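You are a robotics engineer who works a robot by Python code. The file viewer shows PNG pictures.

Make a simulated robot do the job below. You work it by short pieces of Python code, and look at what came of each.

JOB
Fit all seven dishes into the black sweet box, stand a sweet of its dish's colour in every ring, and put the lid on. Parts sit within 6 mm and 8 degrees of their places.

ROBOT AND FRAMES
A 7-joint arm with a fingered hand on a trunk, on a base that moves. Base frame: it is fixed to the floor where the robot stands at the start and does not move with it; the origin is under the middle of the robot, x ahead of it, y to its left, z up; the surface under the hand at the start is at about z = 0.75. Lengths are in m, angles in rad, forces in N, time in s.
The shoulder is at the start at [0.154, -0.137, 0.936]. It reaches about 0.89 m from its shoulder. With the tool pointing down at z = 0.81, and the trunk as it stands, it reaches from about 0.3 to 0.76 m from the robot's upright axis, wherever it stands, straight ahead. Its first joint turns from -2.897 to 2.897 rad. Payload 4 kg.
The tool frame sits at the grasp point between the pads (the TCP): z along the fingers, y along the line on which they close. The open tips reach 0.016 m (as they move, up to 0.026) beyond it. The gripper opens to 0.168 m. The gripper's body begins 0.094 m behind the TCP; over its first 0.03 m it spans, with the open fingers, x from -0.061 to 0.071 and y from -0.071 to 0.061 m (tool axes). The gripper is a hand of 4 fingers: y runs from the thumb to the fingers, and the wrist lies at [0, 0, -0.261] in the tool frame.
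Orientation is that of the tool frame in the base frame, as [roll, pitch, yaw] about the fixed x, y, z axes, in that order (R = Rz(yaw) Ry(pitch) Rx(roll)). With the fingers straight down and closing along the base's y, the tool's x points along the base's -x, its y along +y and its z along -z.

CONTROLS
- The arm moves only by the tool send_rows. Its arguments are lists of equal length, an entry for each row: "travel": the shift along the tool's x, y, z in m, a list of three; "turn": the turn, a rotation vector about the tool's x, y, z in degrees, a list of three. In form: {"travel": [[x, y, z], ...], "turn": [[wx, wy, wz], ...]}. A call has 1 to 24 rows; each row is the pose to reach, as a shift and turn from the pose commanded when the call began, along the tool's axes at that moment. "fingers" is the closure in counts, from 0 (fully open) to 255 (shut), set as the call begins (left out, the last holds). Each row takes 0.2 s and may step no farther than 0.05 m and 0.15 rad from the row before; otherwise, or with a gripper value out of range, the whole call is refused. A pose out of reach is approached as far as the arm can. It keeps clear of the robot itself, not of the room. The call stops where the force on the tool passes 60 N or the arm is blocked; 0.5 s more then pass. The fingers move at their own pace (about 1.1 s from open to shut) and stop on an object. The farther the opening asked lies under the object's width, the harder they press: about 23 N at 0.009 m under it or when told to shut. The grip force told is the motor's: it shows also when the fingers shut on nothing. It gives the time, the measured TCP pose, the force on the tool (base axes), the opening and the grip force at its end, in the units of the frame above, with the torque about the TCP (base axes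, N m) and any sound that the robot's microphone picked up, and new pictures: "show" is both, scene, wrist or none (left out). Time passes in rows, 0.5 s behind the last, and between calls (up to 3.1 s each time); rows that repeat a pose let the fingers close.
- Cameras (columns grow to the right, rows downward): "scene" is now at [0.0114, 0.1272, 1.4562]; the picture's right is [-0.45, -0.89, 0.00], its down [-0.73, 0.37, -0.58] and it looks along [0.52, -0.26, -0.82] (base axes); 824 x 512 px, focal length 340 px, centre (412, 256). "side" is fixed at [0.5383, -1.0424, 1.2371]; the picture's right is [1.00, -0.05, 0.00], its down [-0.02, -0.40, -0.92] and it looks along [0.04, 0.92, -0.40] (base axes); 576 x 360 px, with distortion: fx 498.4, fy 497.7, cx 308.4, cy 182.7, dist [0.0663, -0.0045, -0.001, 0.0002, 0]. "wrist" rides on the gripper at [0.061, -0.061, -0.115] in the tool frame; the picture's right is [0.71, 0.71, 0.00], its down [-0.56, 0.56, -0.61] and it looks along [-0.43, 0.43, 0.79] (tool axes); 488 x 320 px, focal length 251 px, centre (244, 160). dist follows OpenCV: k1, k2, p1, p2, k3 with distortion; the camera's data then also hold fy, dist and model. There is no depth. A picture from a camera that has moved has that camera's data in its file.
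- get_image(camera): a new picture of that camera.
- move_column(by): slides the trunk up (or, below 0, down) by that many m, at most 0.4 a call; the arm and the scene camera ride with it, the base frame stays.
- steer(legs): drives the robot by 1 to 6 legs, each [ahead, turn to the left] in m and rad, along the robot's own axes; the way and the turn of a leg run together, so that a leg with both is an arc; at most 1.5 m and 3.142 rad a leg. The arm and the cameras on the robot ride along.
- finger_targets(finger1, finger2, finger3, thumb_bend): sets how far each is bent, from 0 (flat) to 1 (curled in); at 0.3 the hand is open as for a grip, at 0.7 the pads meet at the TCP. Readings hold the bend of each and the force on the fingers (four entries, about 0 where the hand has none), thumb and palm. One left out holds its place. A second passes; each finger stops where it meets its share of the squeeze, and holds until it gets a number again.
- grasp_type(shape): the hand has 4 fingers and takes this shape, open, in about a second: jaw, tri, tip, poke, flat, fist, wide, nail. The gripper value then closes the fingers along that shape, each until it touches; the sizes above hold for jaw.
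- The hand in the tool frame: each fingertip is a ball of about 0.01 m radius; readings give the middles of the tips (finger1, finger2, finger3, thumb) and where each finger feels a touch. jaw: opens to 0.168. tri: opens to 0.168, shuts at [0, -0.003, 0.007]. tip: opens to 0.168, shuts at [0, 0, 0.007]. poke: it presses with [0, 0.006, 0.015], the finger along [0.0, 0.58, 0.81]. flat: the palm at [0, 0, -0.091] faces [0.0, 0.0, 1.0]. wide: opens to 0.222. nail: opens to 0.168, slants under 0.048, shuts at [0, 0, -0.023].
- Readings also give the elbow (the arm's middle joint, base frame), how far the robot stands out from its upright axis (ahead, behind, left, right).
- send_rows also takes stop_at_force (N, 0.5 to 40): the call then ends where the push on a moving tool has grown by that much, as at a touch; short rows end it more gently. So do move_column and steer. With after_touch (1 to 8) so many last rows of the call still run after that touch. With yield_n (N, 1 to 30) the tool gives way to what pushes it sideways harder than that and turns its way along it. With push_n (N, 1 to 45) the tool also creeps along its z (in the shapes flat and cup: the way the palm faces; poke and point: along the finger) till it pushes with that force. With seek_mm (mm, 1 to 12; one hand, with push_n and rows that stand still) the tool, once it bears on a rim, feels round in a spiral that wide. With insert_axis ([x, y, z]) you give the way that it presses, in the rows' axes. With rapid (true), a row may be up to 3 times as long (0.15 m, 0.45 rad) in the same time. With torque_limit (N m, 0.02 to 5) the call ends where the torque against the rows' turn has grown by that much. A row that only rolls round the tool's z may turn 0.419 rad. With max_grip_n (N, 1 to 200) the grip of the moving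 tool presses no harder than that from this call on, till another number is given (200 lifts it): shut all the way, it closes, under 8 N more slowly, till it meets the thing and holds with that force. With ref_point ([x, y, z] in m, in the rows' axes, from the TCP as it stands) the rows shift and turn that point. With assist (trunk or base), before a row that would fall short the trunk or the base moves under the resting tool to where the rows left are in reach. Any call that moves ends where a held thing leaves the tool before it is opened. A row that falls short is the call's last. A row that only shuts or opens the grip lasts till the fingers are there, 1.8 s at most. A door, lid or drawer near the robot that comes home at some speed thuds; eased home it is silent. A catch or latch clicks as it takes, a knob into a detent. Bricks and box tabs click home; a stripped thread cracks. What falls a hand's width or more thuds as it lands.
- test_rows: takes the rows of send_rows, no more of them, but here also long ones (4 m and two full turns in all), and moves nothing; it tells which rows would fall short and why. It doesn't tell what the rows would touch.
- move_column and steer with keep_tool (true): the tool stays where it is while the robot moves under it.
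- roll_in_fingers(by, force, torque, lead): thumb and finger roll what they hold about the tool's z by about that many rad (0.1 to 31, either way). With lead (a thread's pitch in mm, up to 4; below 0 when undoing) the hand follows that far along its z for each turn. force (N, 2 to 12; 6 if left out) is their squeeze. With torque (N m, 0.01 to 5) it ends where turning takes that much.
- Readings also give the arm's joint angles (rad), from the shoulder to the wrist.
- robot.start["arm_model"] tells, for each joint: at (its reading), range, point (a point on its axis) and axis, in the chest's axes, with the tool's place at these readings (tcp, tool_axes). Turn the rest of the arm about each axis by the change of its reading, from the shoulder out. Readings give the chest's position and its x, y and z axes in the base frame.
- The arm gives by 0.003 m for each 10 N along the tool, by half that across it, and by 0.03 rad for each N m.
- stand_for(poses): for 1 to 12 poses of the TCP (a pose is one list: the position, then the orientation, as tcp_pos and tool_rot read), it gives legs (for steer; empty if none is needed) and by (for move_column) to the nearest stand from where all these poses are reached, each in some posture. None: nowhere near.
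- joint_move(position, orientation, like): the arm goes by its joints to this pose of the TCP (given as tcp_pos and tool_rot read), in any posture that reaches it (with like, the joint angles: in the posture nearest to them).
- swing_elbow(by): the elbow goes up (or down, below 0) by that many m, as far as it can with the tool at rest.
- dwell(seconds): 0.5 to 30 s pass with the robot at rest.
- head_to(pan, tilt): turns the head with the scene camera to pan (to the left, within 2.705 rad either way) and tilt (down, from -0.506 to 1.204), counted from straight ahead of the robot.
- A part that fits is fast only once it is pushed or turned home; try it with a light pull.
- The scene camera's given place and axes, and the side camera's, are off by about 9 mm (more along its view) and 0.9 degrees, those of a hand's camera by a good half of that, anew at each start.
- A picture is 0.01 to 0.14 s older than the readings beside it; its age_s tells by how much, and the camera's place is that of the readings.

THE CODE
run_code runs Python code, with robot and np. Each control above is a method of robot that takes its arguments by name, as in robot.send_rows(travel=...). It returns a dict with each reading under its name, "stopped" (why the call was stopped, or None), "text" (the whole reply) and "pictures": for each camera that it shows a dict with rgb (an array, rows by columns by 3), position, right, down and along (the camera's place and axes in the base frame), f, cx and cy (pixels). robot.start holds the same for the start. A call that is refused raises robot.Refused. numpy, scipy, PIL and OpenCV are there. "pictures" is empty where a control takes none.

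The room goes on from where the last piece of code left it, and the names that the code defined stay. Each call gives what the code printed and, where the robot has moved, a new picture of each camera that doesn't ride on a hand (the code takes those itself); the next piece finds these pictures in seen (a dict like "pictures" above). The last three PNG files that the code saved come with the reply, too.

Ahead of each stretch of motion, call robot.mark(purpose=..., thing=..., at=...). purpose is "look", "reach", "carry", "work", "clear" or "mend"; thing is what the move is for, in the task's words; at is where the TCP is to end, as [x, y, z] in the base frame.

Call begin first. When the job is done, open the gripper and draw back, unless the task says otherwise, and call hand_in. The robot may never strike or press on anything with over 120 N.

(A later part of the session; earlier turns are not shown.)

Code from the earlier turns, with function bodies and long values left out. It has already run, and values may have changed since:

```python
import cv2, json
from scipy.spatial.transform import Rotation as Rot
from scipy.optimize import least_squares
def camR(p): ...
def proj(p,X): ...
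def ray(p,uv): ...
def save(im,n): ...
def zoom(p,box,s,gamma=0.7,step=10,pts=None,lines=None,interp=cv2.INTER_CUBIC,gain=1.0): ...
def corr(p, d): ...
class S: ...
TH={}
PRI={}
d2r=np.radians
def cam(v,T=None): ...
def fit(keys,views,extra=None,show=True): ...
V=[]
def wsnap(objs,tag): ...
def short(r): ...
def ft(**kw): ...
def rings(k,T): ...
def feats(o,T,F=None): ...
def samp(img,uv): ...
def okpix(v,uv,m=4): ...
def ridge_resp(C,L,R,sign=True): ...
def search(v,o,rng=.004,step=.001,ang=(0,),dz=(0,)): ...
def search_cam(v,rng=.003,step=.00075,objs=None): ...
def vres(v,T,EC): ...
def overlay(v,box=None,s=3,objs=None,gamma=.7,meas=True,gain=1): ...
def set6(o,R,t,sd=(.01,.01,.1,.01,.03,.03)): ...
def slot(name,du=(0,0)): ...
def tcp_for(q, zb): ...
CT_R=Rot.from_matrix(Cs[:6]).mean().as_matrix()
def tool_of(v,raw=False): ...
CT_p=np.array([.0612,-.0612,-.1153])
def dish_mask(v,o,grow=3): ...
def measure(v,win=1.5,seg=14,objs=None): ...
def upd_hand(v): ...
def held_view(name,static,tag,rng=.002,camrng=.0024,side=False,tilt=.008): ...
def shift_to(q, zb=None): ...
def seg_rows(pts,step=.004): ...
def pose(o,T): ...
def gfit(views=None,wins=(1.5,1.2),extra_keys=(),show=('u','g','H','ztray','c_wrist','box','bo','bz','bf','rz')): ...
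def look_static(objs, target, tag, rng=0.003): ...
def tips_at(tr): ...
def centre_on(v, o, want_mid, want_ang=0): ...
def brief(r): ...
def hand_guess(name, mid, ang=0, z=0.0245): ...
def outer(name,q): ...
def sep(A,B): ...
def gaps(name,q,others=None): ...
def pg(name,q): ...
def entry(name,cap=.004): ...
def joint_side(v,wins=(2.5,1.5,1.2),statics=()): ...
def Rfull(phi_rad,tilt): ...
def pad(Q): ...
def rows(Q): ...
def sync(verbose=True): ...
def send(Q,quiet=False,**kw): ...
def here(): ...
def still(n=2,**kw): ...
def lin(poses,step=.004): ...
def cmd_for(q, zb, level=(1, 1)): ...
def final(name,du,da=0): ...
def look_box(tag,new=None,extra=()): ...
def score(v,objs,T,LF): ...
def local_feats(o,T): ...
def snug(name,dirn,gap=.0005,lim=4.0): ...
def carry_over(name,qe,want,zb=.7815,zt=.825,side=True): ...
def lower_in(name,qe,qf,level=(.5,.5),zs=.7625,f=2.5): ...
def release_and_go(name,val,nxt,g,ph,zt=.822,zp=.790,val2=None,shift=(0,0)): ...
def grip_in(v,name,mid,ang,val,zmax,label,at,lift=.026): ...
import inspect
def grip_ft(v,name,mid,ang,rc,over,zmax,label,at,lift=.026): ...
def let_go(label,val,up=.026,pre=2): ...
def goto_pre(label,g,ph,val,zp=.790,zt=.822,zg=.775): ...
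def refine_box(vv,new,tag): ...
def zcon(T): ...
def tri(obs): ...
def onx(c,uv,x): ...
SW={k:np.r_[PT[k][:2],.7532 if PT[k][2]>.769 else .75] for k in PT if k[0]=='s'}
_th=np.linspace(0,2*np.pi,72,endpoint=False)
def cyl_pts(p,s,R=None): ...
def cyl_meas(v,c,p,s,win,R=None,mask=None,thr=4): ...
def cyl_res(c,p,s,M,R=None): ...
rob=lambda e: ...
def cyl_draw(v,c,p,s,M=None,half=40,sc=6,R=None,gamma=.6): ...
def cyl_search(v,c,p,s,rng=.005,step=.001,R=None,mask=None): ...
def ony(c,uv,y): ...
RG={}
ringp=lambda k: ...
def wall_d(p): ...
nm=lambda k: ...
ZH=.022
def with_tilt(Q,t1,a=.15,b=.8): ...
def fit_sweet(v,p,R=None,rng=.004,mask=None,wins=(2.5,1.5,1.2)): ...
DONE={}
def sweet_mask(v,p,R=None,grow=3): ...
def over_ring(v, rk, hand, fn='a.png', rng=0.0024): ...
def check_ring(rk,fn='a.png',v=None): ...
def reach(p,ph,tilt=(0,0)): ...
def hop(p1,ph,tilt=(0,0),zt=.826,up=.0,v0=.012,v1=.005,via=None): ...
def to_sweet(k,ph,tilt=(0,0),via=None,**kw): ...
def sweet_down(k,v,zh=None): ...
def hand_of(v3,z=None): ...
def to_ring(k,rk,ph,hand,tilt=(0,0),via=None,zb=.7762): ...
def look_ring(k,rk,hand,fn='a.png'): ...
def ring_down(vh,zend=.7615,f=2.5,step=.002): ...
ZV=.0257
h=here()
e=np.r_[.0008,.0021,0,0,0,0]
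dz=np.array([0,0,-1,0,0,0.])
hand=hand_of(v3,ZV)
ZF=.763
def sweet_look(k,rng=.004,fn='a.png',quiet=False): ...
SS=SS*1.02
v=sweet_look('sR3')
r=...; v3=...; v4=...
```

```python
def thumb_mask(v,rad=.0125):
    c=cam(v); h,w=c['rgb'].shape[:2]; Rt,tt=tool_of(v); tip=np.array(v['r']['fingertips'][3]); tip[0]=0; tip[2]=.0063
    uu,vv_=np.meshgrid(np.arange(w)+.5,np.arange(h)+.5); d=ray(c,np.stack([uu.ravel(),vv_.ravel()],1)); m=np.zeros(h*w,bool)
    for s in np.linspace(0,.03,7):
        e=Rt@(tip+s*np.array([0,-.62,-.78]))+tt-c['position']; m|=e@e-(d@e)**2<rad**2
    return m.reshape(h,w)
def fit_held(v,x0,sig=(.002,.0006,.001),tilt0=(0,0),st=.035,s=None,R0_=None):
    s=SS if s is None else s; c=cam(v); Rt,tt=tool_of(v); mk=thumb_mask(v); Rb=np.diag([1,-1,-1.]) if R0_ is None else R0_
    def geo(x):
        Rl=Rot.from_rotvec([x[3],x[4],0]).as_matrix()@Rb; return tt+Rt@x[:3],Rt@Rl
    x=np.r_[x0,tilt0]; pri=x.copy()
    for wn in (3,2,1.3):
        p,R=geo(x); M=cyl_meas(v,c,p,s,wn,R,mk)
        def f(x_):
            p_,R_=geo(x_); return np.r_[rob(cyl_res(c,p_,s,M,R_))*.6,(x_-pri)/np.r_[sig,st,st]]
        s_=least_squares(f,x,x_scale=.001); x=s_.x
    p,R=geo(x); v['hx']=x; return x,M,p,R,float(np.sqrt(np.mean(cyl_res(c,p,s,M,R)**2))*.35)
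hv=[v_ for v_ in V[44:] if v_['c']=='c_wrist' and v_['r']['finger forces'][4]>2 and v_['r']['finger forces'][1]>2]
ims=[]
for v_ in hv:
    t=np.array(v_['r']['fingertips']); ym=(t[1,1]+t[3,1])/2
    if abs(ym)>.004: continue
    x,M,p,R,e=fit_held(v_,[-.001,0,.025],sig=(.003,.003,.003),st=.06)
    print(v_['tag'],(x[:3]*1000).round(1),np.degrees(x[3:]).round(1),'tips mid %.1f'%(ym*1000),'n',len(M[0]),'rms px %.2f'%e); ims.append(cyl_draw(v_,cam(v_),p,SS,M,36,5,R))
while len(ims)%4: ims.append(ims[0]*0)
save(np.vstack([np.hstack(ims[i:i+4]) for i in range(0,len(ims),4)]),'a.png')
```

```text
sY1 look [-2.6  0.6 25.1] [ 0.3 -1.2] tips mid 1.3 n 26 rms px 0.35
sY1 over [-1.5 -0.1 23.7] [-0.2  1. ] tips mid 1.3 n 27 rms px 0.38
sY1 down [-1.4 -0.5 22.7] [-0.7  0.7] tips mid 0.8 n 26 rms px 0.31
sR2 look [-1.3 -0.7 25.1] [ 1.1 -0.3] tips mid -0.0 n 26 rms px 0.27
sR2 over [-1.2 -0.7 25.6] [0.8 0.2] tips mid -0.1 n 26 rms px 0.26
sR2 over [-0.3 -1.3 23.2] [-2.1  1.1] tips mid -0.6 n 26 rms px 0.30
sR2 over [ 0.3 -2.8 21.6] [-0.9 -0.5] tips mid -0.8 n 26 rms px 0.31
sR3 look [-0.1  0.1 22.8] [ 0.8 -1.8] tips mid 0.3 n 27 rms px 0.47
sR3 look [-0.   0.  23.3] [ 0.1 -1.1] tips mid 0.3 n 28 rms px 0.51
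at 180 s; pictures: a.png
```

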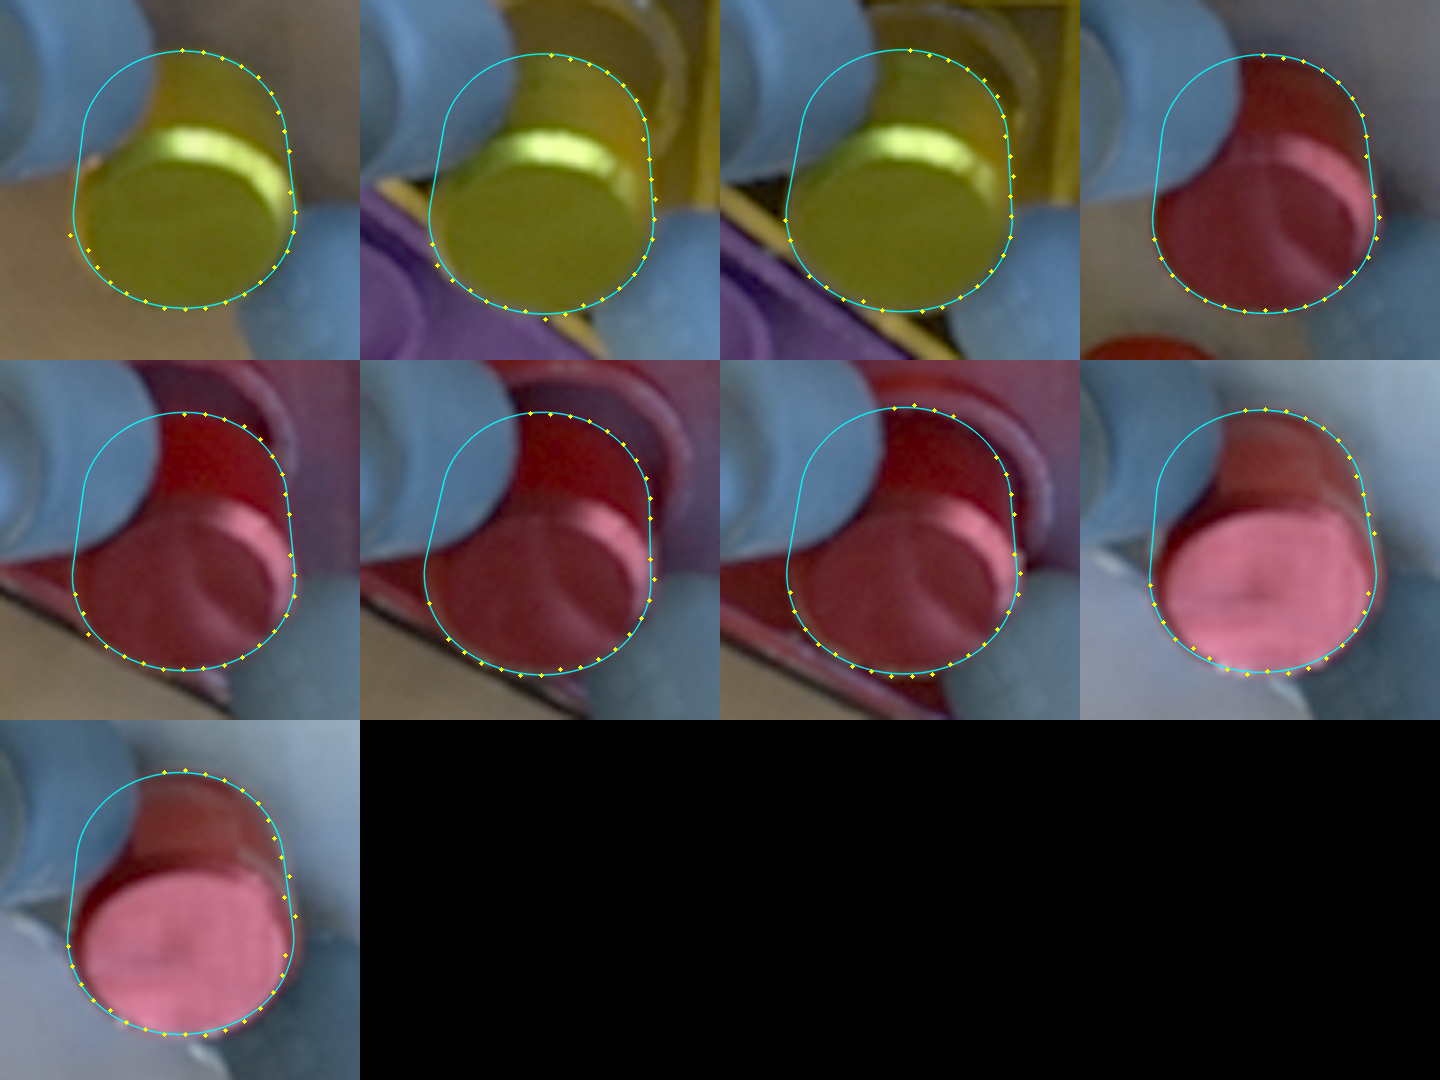

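```python
SYS=np.array([.0006,.0011]); SYSL=[]
def held_fit(v,z0,R0_=None,x0=None):
    t=np.array(v['r']['fingertips']); tc=v['r'].get('touch'); ym=(t[1,1]+t[3,1])/2
    if tc and tc[1] and tc[3]: ym=.5*ym+.25*(tc[1][1]+tc[3][1])
    x,M,p,R,e=fit_held(v,[-.0008 if x0 is None else x0,ym-.0005,z0],sig=(.003,.0007,.0008),R0_=R0_)
    print('held',(x[:3]*1000).round(1),'tilt',np.degrees(x[3:]).round(1),'tips mid %.1f'%(ym*1000),'n',len(M[0]),'rms px %.2f'%e)
    return x,M,p,R
def over_ring(v,rk,hand,fn='a.png',rng=.003,R0_=None):
    PRI[v['n']]=(np.zeros(6),np.array([.0012]*3+[.0015]*3)); v['skip']=(3,)
    m0=v['mask'].copy(); Rt,tt=tool_of(v); m=m0|sweet_mask(v,tt+Rt@hand,grow=5)
    for k_ in DONE: m|=sweet_mask(v,np.r_[ringp(k_),ZF],grow=5)
    v['mask']=m; objs=[o for o in v['objs'] if o!='box']; sc_=search_cam(v,rng,rng/4,objs=objs)
    o=RG[rk][0]+'@b'; old=TH[o].copy(); PRI[o]=(old,np.array([.0005,.0005,.003]))
    for wn in (2,1.2): measure(v,wn,objs=objs); fit([v['n'],o],[v],show=False)
    v['mask']=m0; Rt,tt=tool_of(v)
    x,M,p,R=held_fit(v,hand[2],R0_,hand[0]); hd=.6*x[:3]+.4*hand; p=tt+Rt@hd
    ring=ringp(rk); v['sw']=p; v['hand']=hd; v['now']=ring-p[:2]
    rd=np.array(v['r']['tcp_pos']); s1=(tt-rd)[:2]; SYSL.append((rk,round(S.phi),s1)); 
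    fin=.5*(s1+.25*(rd-S.p)[:2])+.25*SYS+.25*(tt-S.p)[:2]   # where the tool will stand, against its command, after a small move
    v['err']=v['err0']=ring-(S.p[:2]+fin+(Rt@hd)[:2])
    print('reg',sc_[0],sum(len(a[0]) for a in v['A'].values()),'dish moved',((TH[o]-old)*[1000,1000,57.3]).round(1),'tool-cmd',((tt-S.p)*1000).round(1),'tool-reading',(s1*1000).round(1))
    print('ring-sweet now',(v['now']*1000).round(1),'correct by',(v['err']*1000).round(1),'bottom z %.4f'%p[2])
    c=cam(v); uv=proj(c,cyl_pts(p,SS,R)); hull=cv2.convexHull(uv.astype(np.float32))[:,0]
    L=[np.r_[hull,hull[:1]]]+[proj(c,np.c_[ring+rr*np.c_[np.cos(_th),np.sin(_th)],np.full(72,.767)])[np.r_[:72,0]] for rr in(.0147,.0167)]
    bx=(204,90,284,190); z1=zoom(c,bx,7,.55,0,lines=L)
    for q in M[2]: cv2.circle(z1,tuple(((q-bx[:2])*7).astype(int).tolist()),2,(255,255,0),-1)
    a=overlay(v,s=2,gamma=.55); im=np.zeros((700,976+560,3),np.uint8); im[:640,:976]=a; im[:,976:]=z1
    if fn: save(im,fn)
    return v
def to_ring(k,rk,ph,hand,tilt=(0,0),via=None,zb=.774):
    c_=ringp(rk); robot.mark(purpose='carry',thing=nm(k),at=[c_[0],c_[1],.787])
    p1=np.r_[c_-SYS,zb]-Rfull(d2r(ph),np.array(tilt))@hand
    r=send(hop(p1,ph,tilt,up=.014,v0=.006,via=via)); short(r)
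    return r
def ring_down(vh,zend=.7600,f=4,step=.0025):
    h=here(); e=np.r_[vh['err'],0,0,0,0]; dz=np.array([0,0,-1,0,0,0.]); D=S.p[2]+.001-vh['hand'][2]-zend
    Q=[h+e*.8+dz*.0012,h+e+dz*.003]+[h+e+dz*z for z in np.linspace(.003,D,int(np.ceil((D-.003)/step))+1)[1:]]
    r=send(Q,stop_at_force=f); short(r); print('bottom by the reading %.4f'%(r['tcp_pos'][2]+.001-vh['hand'][2])); return r
hand=held_fit(v4,.0242)[0][:3]
r=to_ring('sR3','R1a',-82,hand)
vh=look_ring('sR3','R1a',hand)
```

```text
held [-0.1  0.1 23.7] tilt [ 0.7 -0.4] tips mid 0.1 n 28 rms px 0.51
t 183.4 stop  tcp [0.4907, -0.4441, 0.7974] err mm [-1.  -1.2 -0.3] phi -82.37/-82.00 F [-0.7, 0.7, -0.4] w 0.1126 ff [0.0, 5.7, 0.0, 5.6]
  tips [[0.1236, -0.0003, -0.0133], [0.0009, 0.0212, 0.0065], [-0.1249, 0.0001, -0.0143], [-0.0007, -0.0206, 0.0059]] bend [0.05, 0.65, 0.04, 0.64] touch [None, [0.0015, 0.0143, 0.0065], None, [0.0004, -0.0133, 0.0063]] M [-0.01, -0.01, -0.03] meanF None
held [ 0.5  0.3 23.1] tilt [0.1 0.3] tips mid 0.4 n 24 rms px 0.32
reg 8.19 76 dish moved [-0.1  0.2 -0.2] tool-cmd [-2.5  0.3  2.1] tool-reading [-1.5  1.5]
ring-sweet now [3.3 0.9] correct by [2.1 0.2] bottom z 0.7764
at 183 s; pictures: scene, side, a.png
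```

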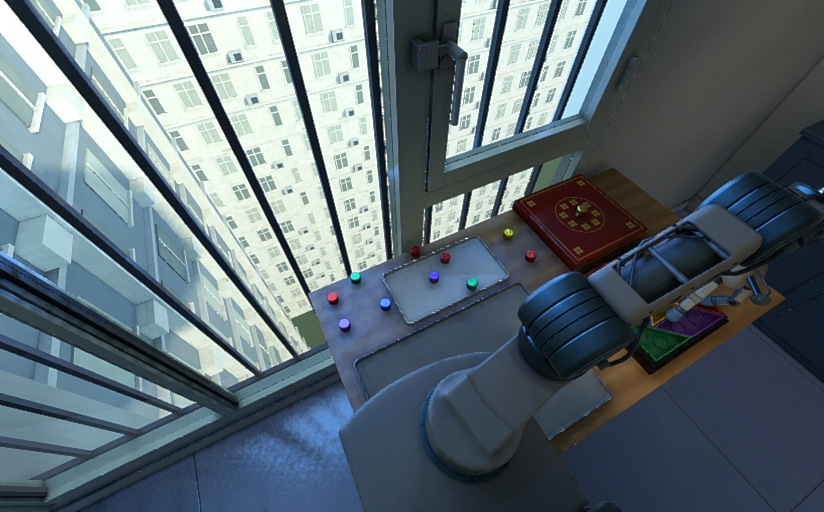

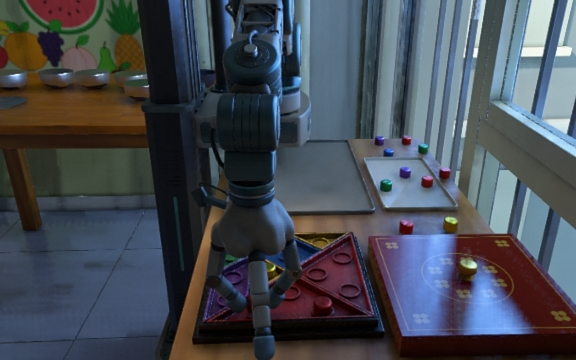

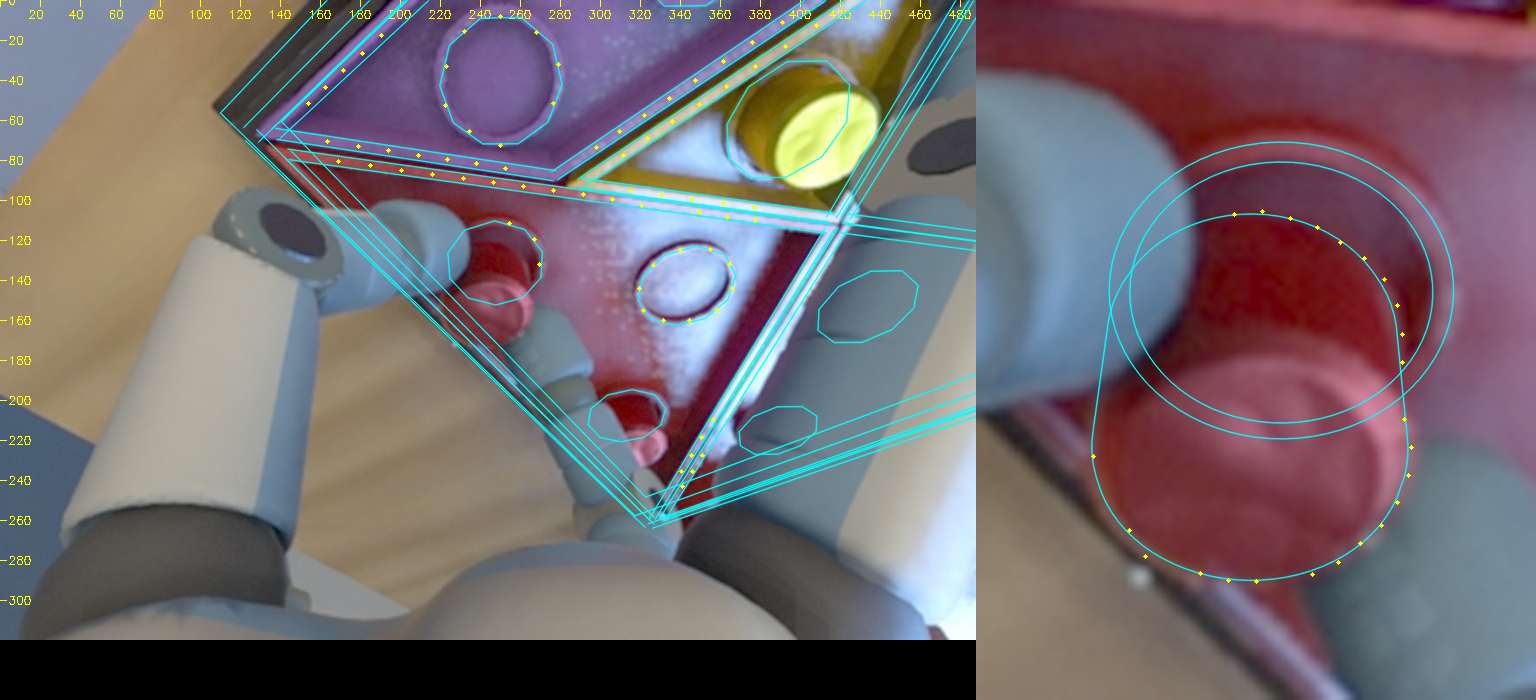

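```python
src=inspect.getsource(over_ring).replace("fit([v['n'],o],[v],show=False)","fit([v['n'],o],[v],extra=zprior(v),show=False)")
def zprior(v):
    c0=corr(v['p'],TH['c_wrist']); Rr=camR(v['p']).T@CT_R.T; tr=v['p']['position']-Rr@CT_p
    zt=v['cmd'][0][2]+.0011+.3*(v['r']['tcp_pos'][2]-v['cmd'][0][2])
    def f(T):
        c1=cam(v,T); dR=camR(c1).T@camR(c0); return np.array([((c1['position']+dR@(tr-c0['position']))[2]-zt)/.00035])
    return f
exec(src)
vh=over_ring(vh,'R1a',hand,None)
r=ring_down(vh)
vd=look_ring('sR3','R1a',vh['hand'])
```

```text
held [ 0.5  0.3 23.1] tilt [0.1 0.3] tips mid 0.4 n 24 rms px 0.32
reg 8.32 75 dish moved [-0.  -0.1 -0.1] tool-cmd [-2.5  0.3  1.8] tool-reading [-1.5  1.4]
ring-sweet now [3.2 0.9] correct by [2.1 0.2] bottom z 0.7761
t 185.6 stop stopped in row 7: the force on the tool changed by as much a tcp [0.4935, -0.4432, 0.7848] err mm [-0.6 -0.8  0.9] phi -81.80/-82.00 F [0.4, -0.4, 1.6] w 0.1126 ff [0.1, 6.0, 0.0, 6.6]
  tips [[0.1236, -0.0003, -0.0133], [0.0009, 0.0212, 0.0065], [-0.1249, 0.0001, -0.0143], [-0.0002, -0.0206, 0.0057]] bend [0.05, 0.65, 0.04, 0.64] touch [None, [0.0008, 0.014, 0.0056], None, [0.0002, -0.0146, 0.0071]] M [-0.01, 0.01, 0.01] meanF None
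bottom by the reading 0.7625
held [ 0.9 -0.1 22.6] tilt [0.4 0.6] tips mid 0.0 n 25 rms px 0.46
reg 8.25 73 dish moved [-0.1 -0.5 -0.2] tool-cmd [-1.8  0.6  2.4] tool-reading [-1.2  1.4]
ring-sweet now [ 0.3 -0.8] correct by [-0.6 -1.3] bottom z 0.7634
at 186 s; pictures: scene, side, a.png
```

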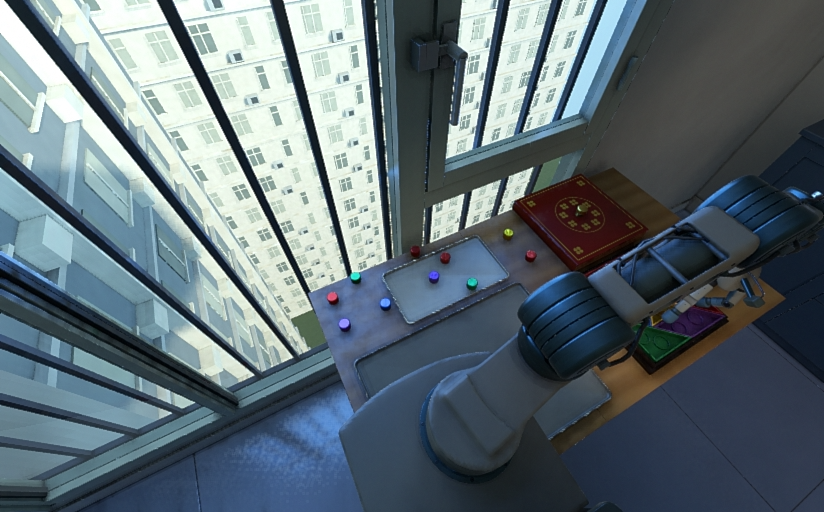

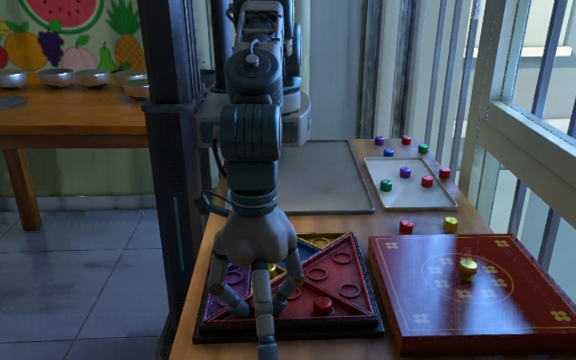

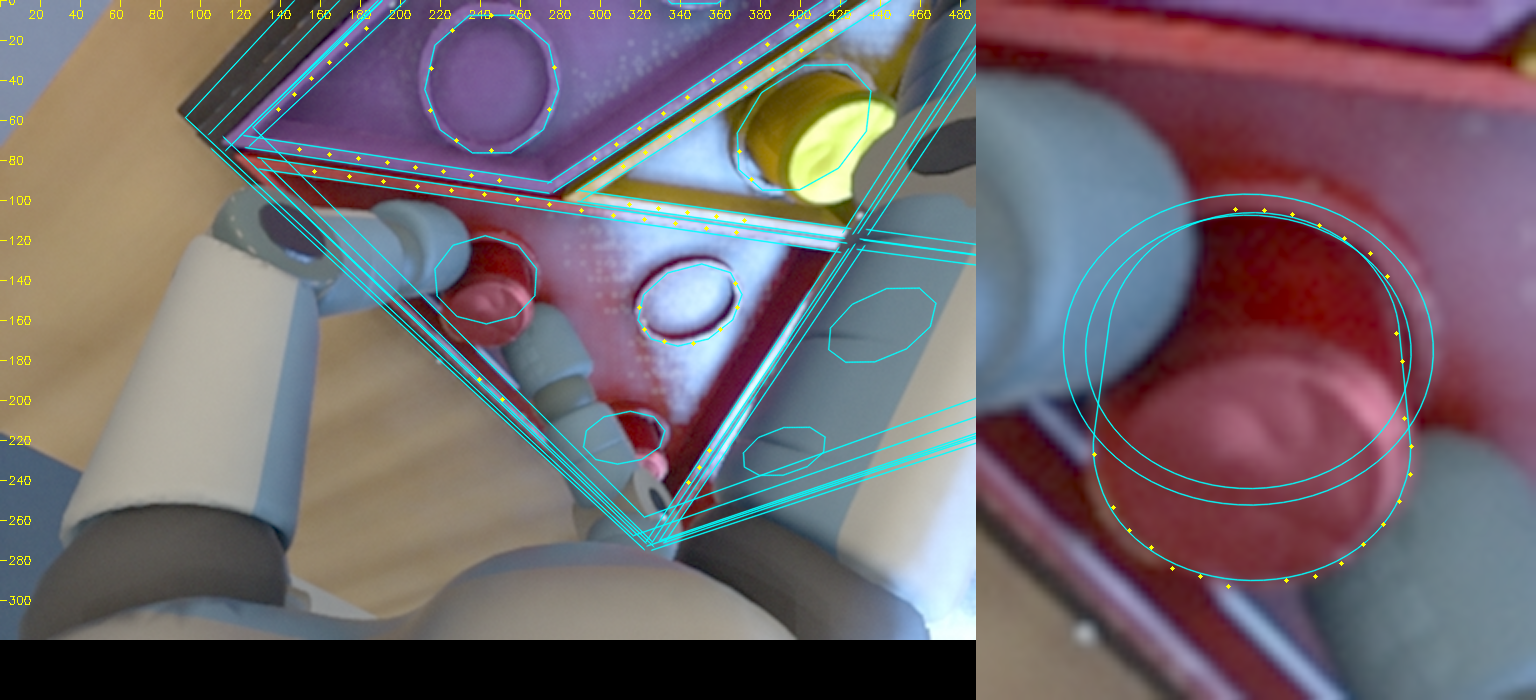

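```python
def next_sweet(prev,rk,k,ph,val=201,via=None,tilt=(0,0)):
    if not let_go(nm(prev),val,up=.030): print('release not clean'); return None
    DONE[rk]=prev; vc=check_ring(rk,'b.png')
    r=to_sweet(k,ph,tilt,via=via)
    if r['stopped']: return None
    v=sweet_look(k)
    save(zoom(robot.get_image(camera='side')['pictures']['side'],(185,215,395,350),7,.55),'c.png'); return v
SW['sY2'][:2]+=[.0015,-.0005]
v=next_sweet('sR3','R1a','sY2',-153)
```

```text
t 187.8 stop  tcp [0.4919, -0.4416, 0.8139] err mm [-2.2  0.8 -0. ] phi -81.80/-82.00 F [-0.3, 0.3, 0.4] w 0.0367 ff [0.0, 0.0, 0.0, 0.1]
  tips [[0.1236, -0.0003, -0.0133], [-0.0005, 0.0275, 0.007], [-0.1244, -0.0005, -0.0127], [0.0001, -0.0267, 0.0063]] bend [0.04, 0.62, 0.04, 0.61] touch None M [0.01, 0.0, -0.04] meanF None
R1a sweet - ring mm [-0.8  0.5] n 20 rms 1.31 dish moved [ 0.1  0.3 -0. ]
t 190.9 stop  tcp [0.8615, -0.1726, 0.7912] err mm [ 0.3 -0.4 -0.8] phi -153.01/-153.00 F [-0.4, -0.7, -0.4] w 0.0367 ff [0.1, 0.0, 0.1, 0.0]
  tips [[0.1236, -0.0003, -0.0133], [-0.0005, 0.0275, 0.007], [-0.1244, -0.0005, -0.0127], [0.0001, -0.0267, 0.0063]] bend [0.04, 0.62, 0.04, 0.61] touch None M [0.02, 0.01, 0.01] meanF None
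sY2 at [ 0.8609 -0.1708  0.7455] in tool [ 1.2  0.2 28.1] n 22 rms 0.69 tool-cmd [-1.5  1.  -0.4]
at 191 s; pictures: scene, side, b.png, a.png, c.png
```

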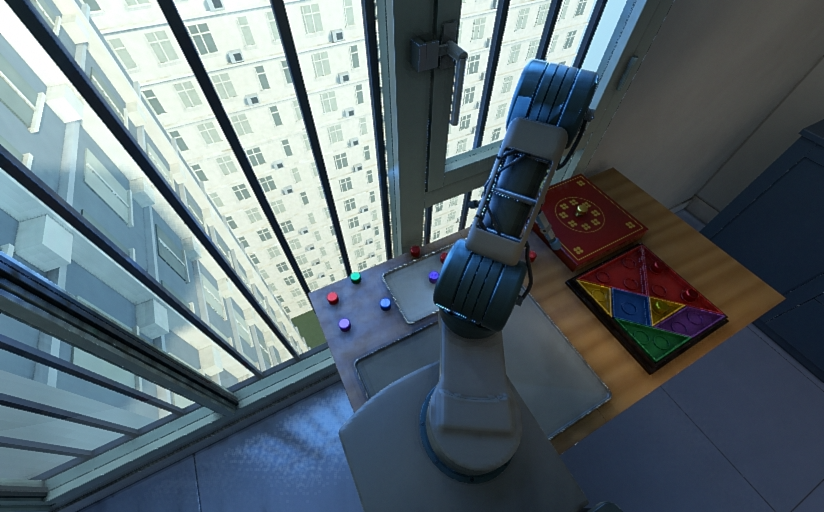

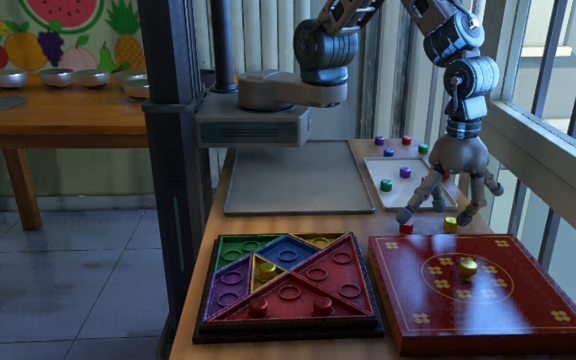

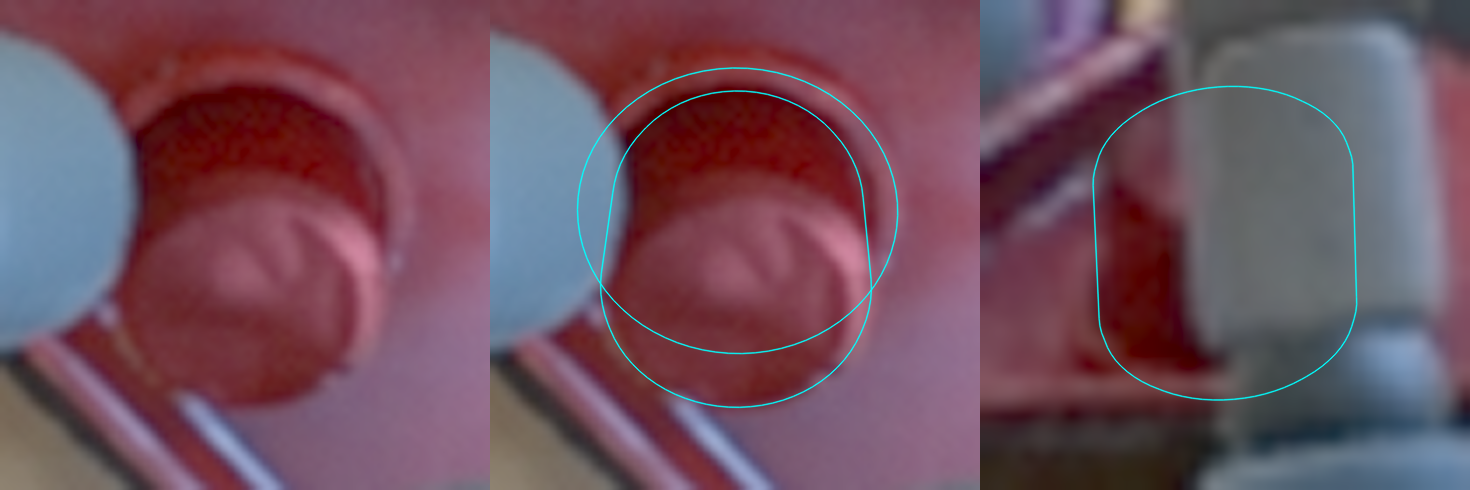

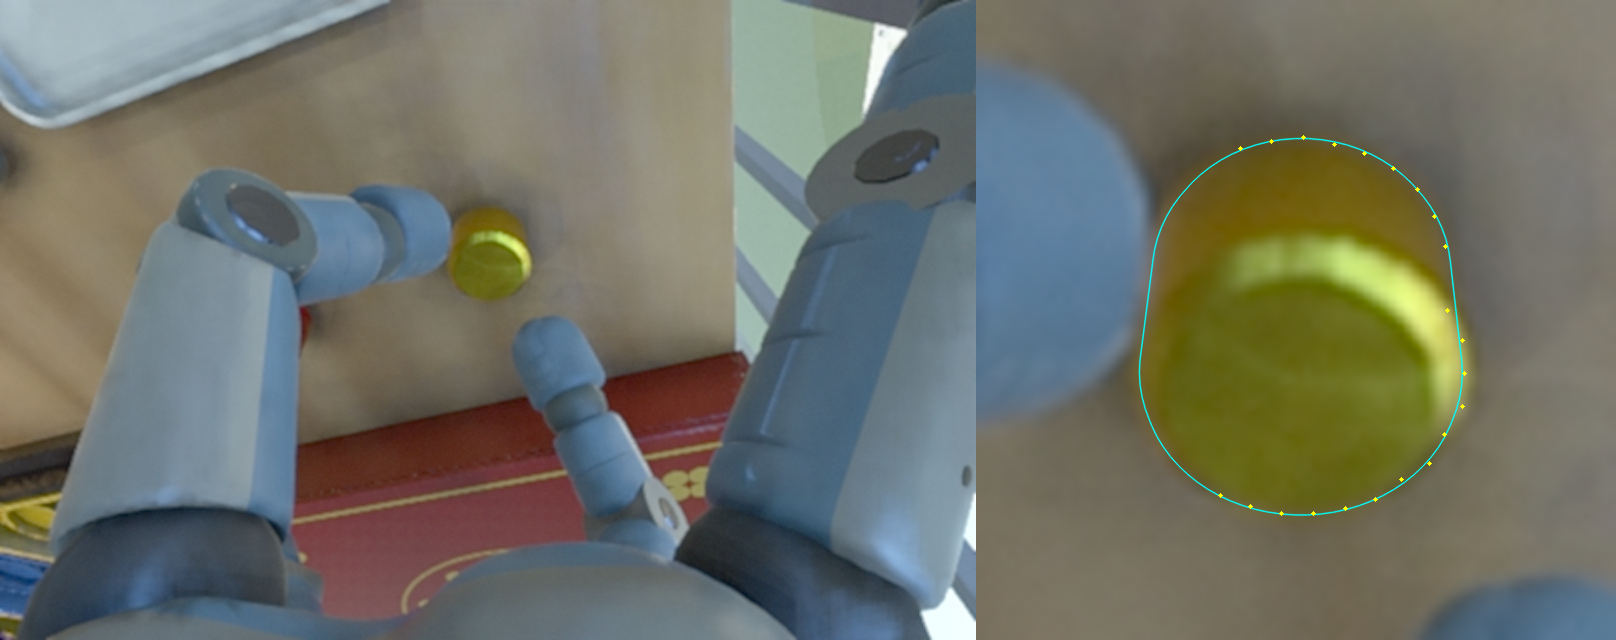

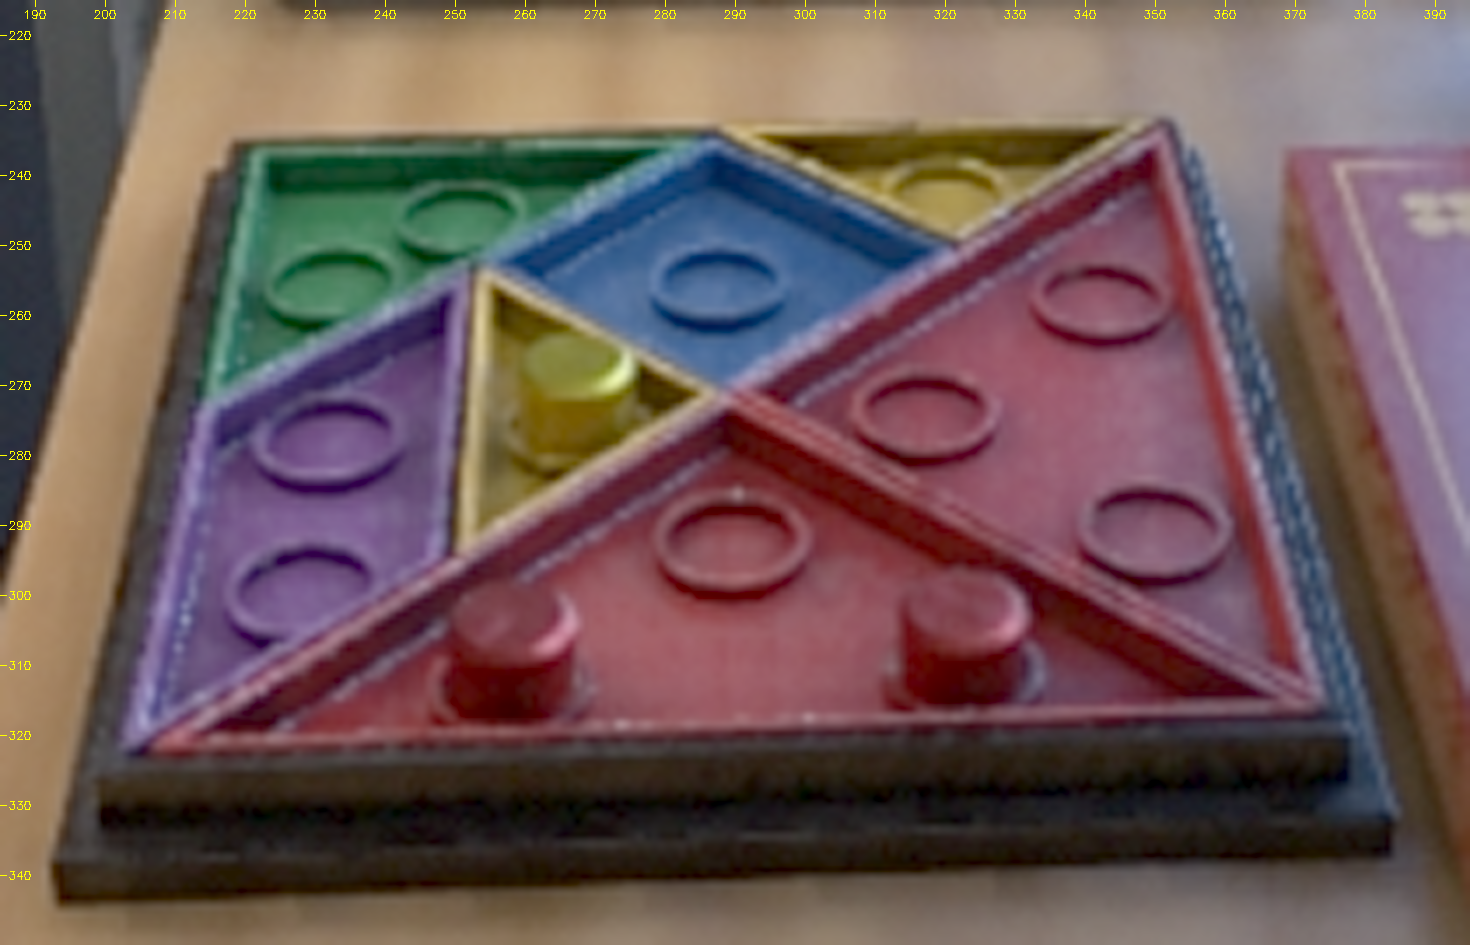

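```python
def grasp(k,v,zh=ZH,raise_idle=True,zoff=.0030,**kw):
    r=sweet_down(k,v,zh)
    if max(r['finger forces'])>1.5 or r['stopped']: short(r); print('touching something'); return None
    v2=sweet_look(k,.002,None); off=S.R.T@(v2['rel']+[0,0,.018])
    if abs(off[0])>.0035 or abs(off[1])>.0028: print('off centre'); return None
    r=still(2,**(kw or dict(fingers=221,max_grip_n=200))); f=r['finger forces']
    if min(f[1],f[4])<2: short(r); print('no grip'); return None
    if raise_idle: r=robot.finger_targets(finger1=.03,finger3=.03); S.last=r; brief(r)
    short(r); v4=wsnap([],k+' held'); x,M,p,R=held_fit(v4,zh+zoff+.4*(r['tcp_pos'][2]-S.p[2]))
    save(np.hstack([zoom(v4['p'],(0,0,488,320),2,.6,0),cyl_draw(v4,cam(v4),p,SS,M,40,8,R)]),'b.png')
    if np.abs(x[3:]).max()>d2r(5): print('tilted'); return None
    return x[:3]
hand=grasp('sY2',v,.0232,False,fingers=255,max_grip_n=8)
if hand is not None:
    r=to_ring('sY2','Y2a',-89.8,hand,zb=.7992-hand[2])
    vh=look_ring('sY2','Y2a',hand)
```

```text
t 192.1 stop  tcp [0.8623, -0.1712, 0.7714] err mm [ 0.1  0.7 -0.8] phi -152.90/-153.00 F [-0.1, -0.4, 0.3] w 0.0367 ff [0.1, 0.0, 0.0, 0.0]
sY2 at [ 0.8609 -0.1721  0.7459] in tool [-0.9  0.6  8.5] n 21 rms 0.75 tool-cmd [-0.8  0.8  0.2]
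t 193.8 stop  tcp [0.8622, -0.1711, 0.7717] err mm [-0.   0.8 -0.5] phi -152.90/-153.00 F [-0.5, 0.0, -0.5] w 0.0243 ff [0.0, 7.0, 0.1, 6.8]
  tips [[0.1075, -0.0004, -0.0003], [0.0001, 0.0207, 0.0065], [-0.1092, 0.0002, -0.0008], [0.0004, -0.0207, 0.0063]] bend [0.19, 0.65, 0.18, 0.64] touch [None, [0.0007, 0.0127, 0.0067], None, [-0.0015, -0.0138, 0.0063]] M [0.0, 0.0, 0.01] meanF [0.0, -0.18, -0.04]
held [-0.5 -0.8 25.5] tilt [ 0.5 -0.2] tips mid -0.3 n 27 rms px 0.25
t 196.8 stop  tcp [0.5964, -0.2486, 0.799] err mm [-0.9  0.5 -0.2] phi -89.76/-89.80 F [0.3, -0.2, -0.4] w 0.0243 ff [0.0, 6.5, 0.0, 6.6]
  tips [[0.098, 0.0, 0.0041], [0.0001, 0.0207, 0.0065], [-0.0987, 0.0002, 0.0047], [0.0004, -0.0207, 0.0063]] bend [0.27, 0.65, 0.26, 0.64] touch [None, [0.0008, 0.013, 0.0059], None, [-0.0009, -0.0135, 0.006]] M [0.0, -0.02, -0.04] meanF None
held [-0.  -0.7 25. ] tilt [-1.   0.6] tips mid -0.1 n 26 rms px 0.43
reg 5.92 74 dish moved [-0.4  0.5  0. ] tool-cmd [-0.1  2.2 -0.1] tool-reading [0.8 1.7]
ring-sweet now [ 0.3 -0.9] correct by [-0.2 -0.4] bottom z 0.7739
at 197 s; pictures: scene, side, b.png, a.png
```

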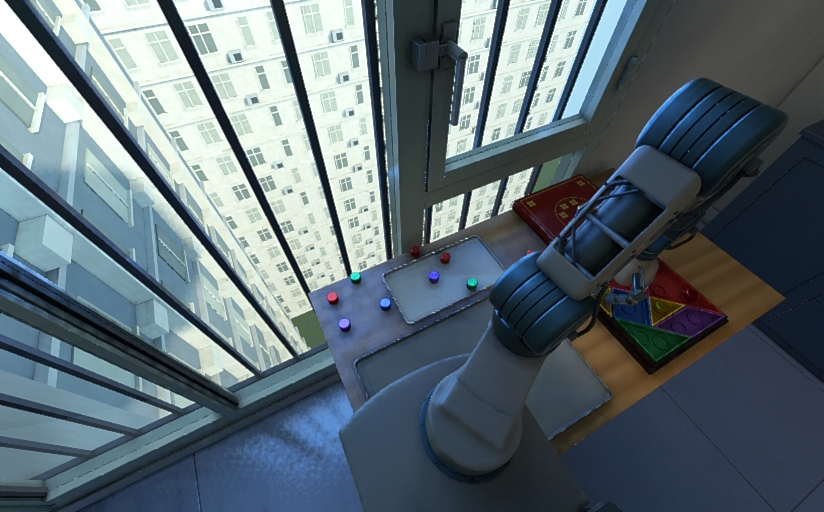

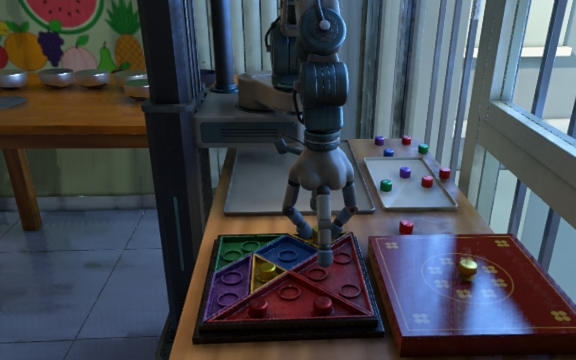

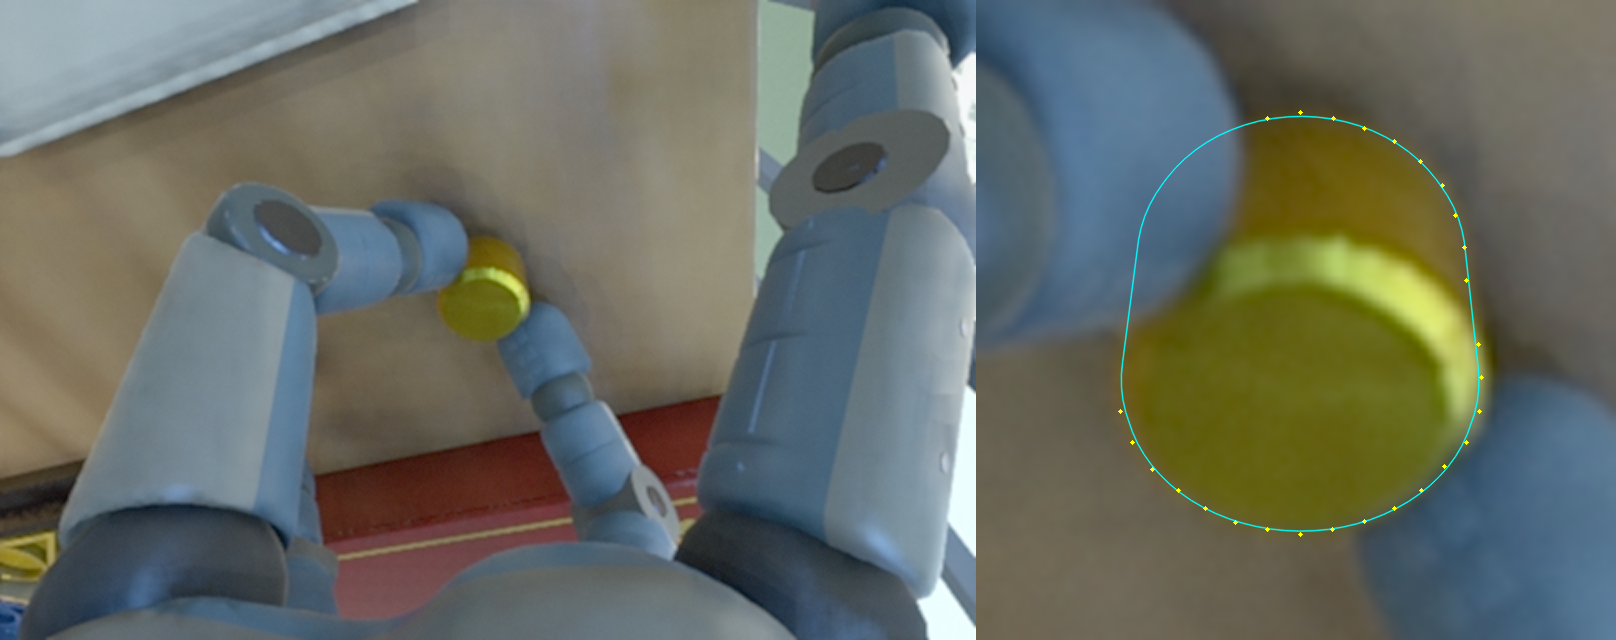

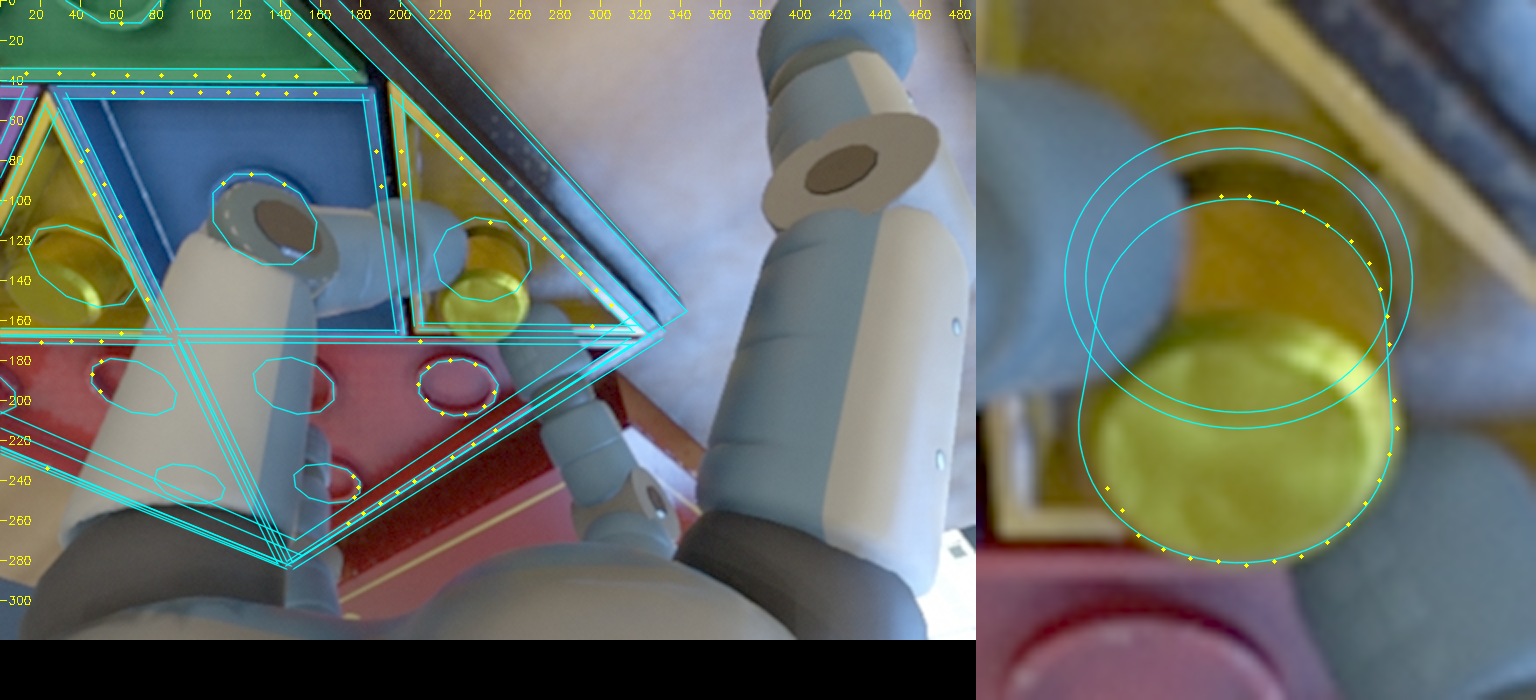

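```python
vh['err']=np.array([.0004,-.0010])
r=ring_down(vh,f=2.5,step=.0018)
vd=look_ring('sY2','Y2a',vh['hand'])
save(zoom(vd['p'],(204,90,284,190),10,.55,0),'b.png')
```

```text
t 198.7 stop stopped in row 7: the force on the tool changed by as much a tcp [0.5979, -0.2493, 0.7922] err mm [1.  0.9 0. ] phi -89.87/-89.79 F [0.9, -0.4, 0.5] w 0.0249 ff [0.1, 7.5, 0.0, 7.6]
  tips [[0.098, 0.0, 0.0041], [0.0001, 0.0207, 0.0065], [-0.0987, 0.0002, 0.0047], [0.0004, -0.0207, 0.0063]] bend [0.27, 0.65, 0.26, 0.64] touch [None, [0.0014, 0.0137, 0.0056], None, [-0.0006, -0.0154, 0.0055]] M [0.04, -0.01, -0.04] meanF None
bottom by the reading 0.7680
held [-0.3 -0.7 25.3] tilt [-0.2 -0.5] tips mid -0.4 n 23 rms px 0.39
reg 6.18 68 dish moved [ 0.7 -0.4  0.1] tool-cmd [-0.   2.6  0.6] tool-reading [-1.   1.7]
ring-sweet now [ 1.2 -0.5] correct by [1.4 0.2] bottom z 0.7675
at 199 s; pictures: scene, side, a.png, b.png
```

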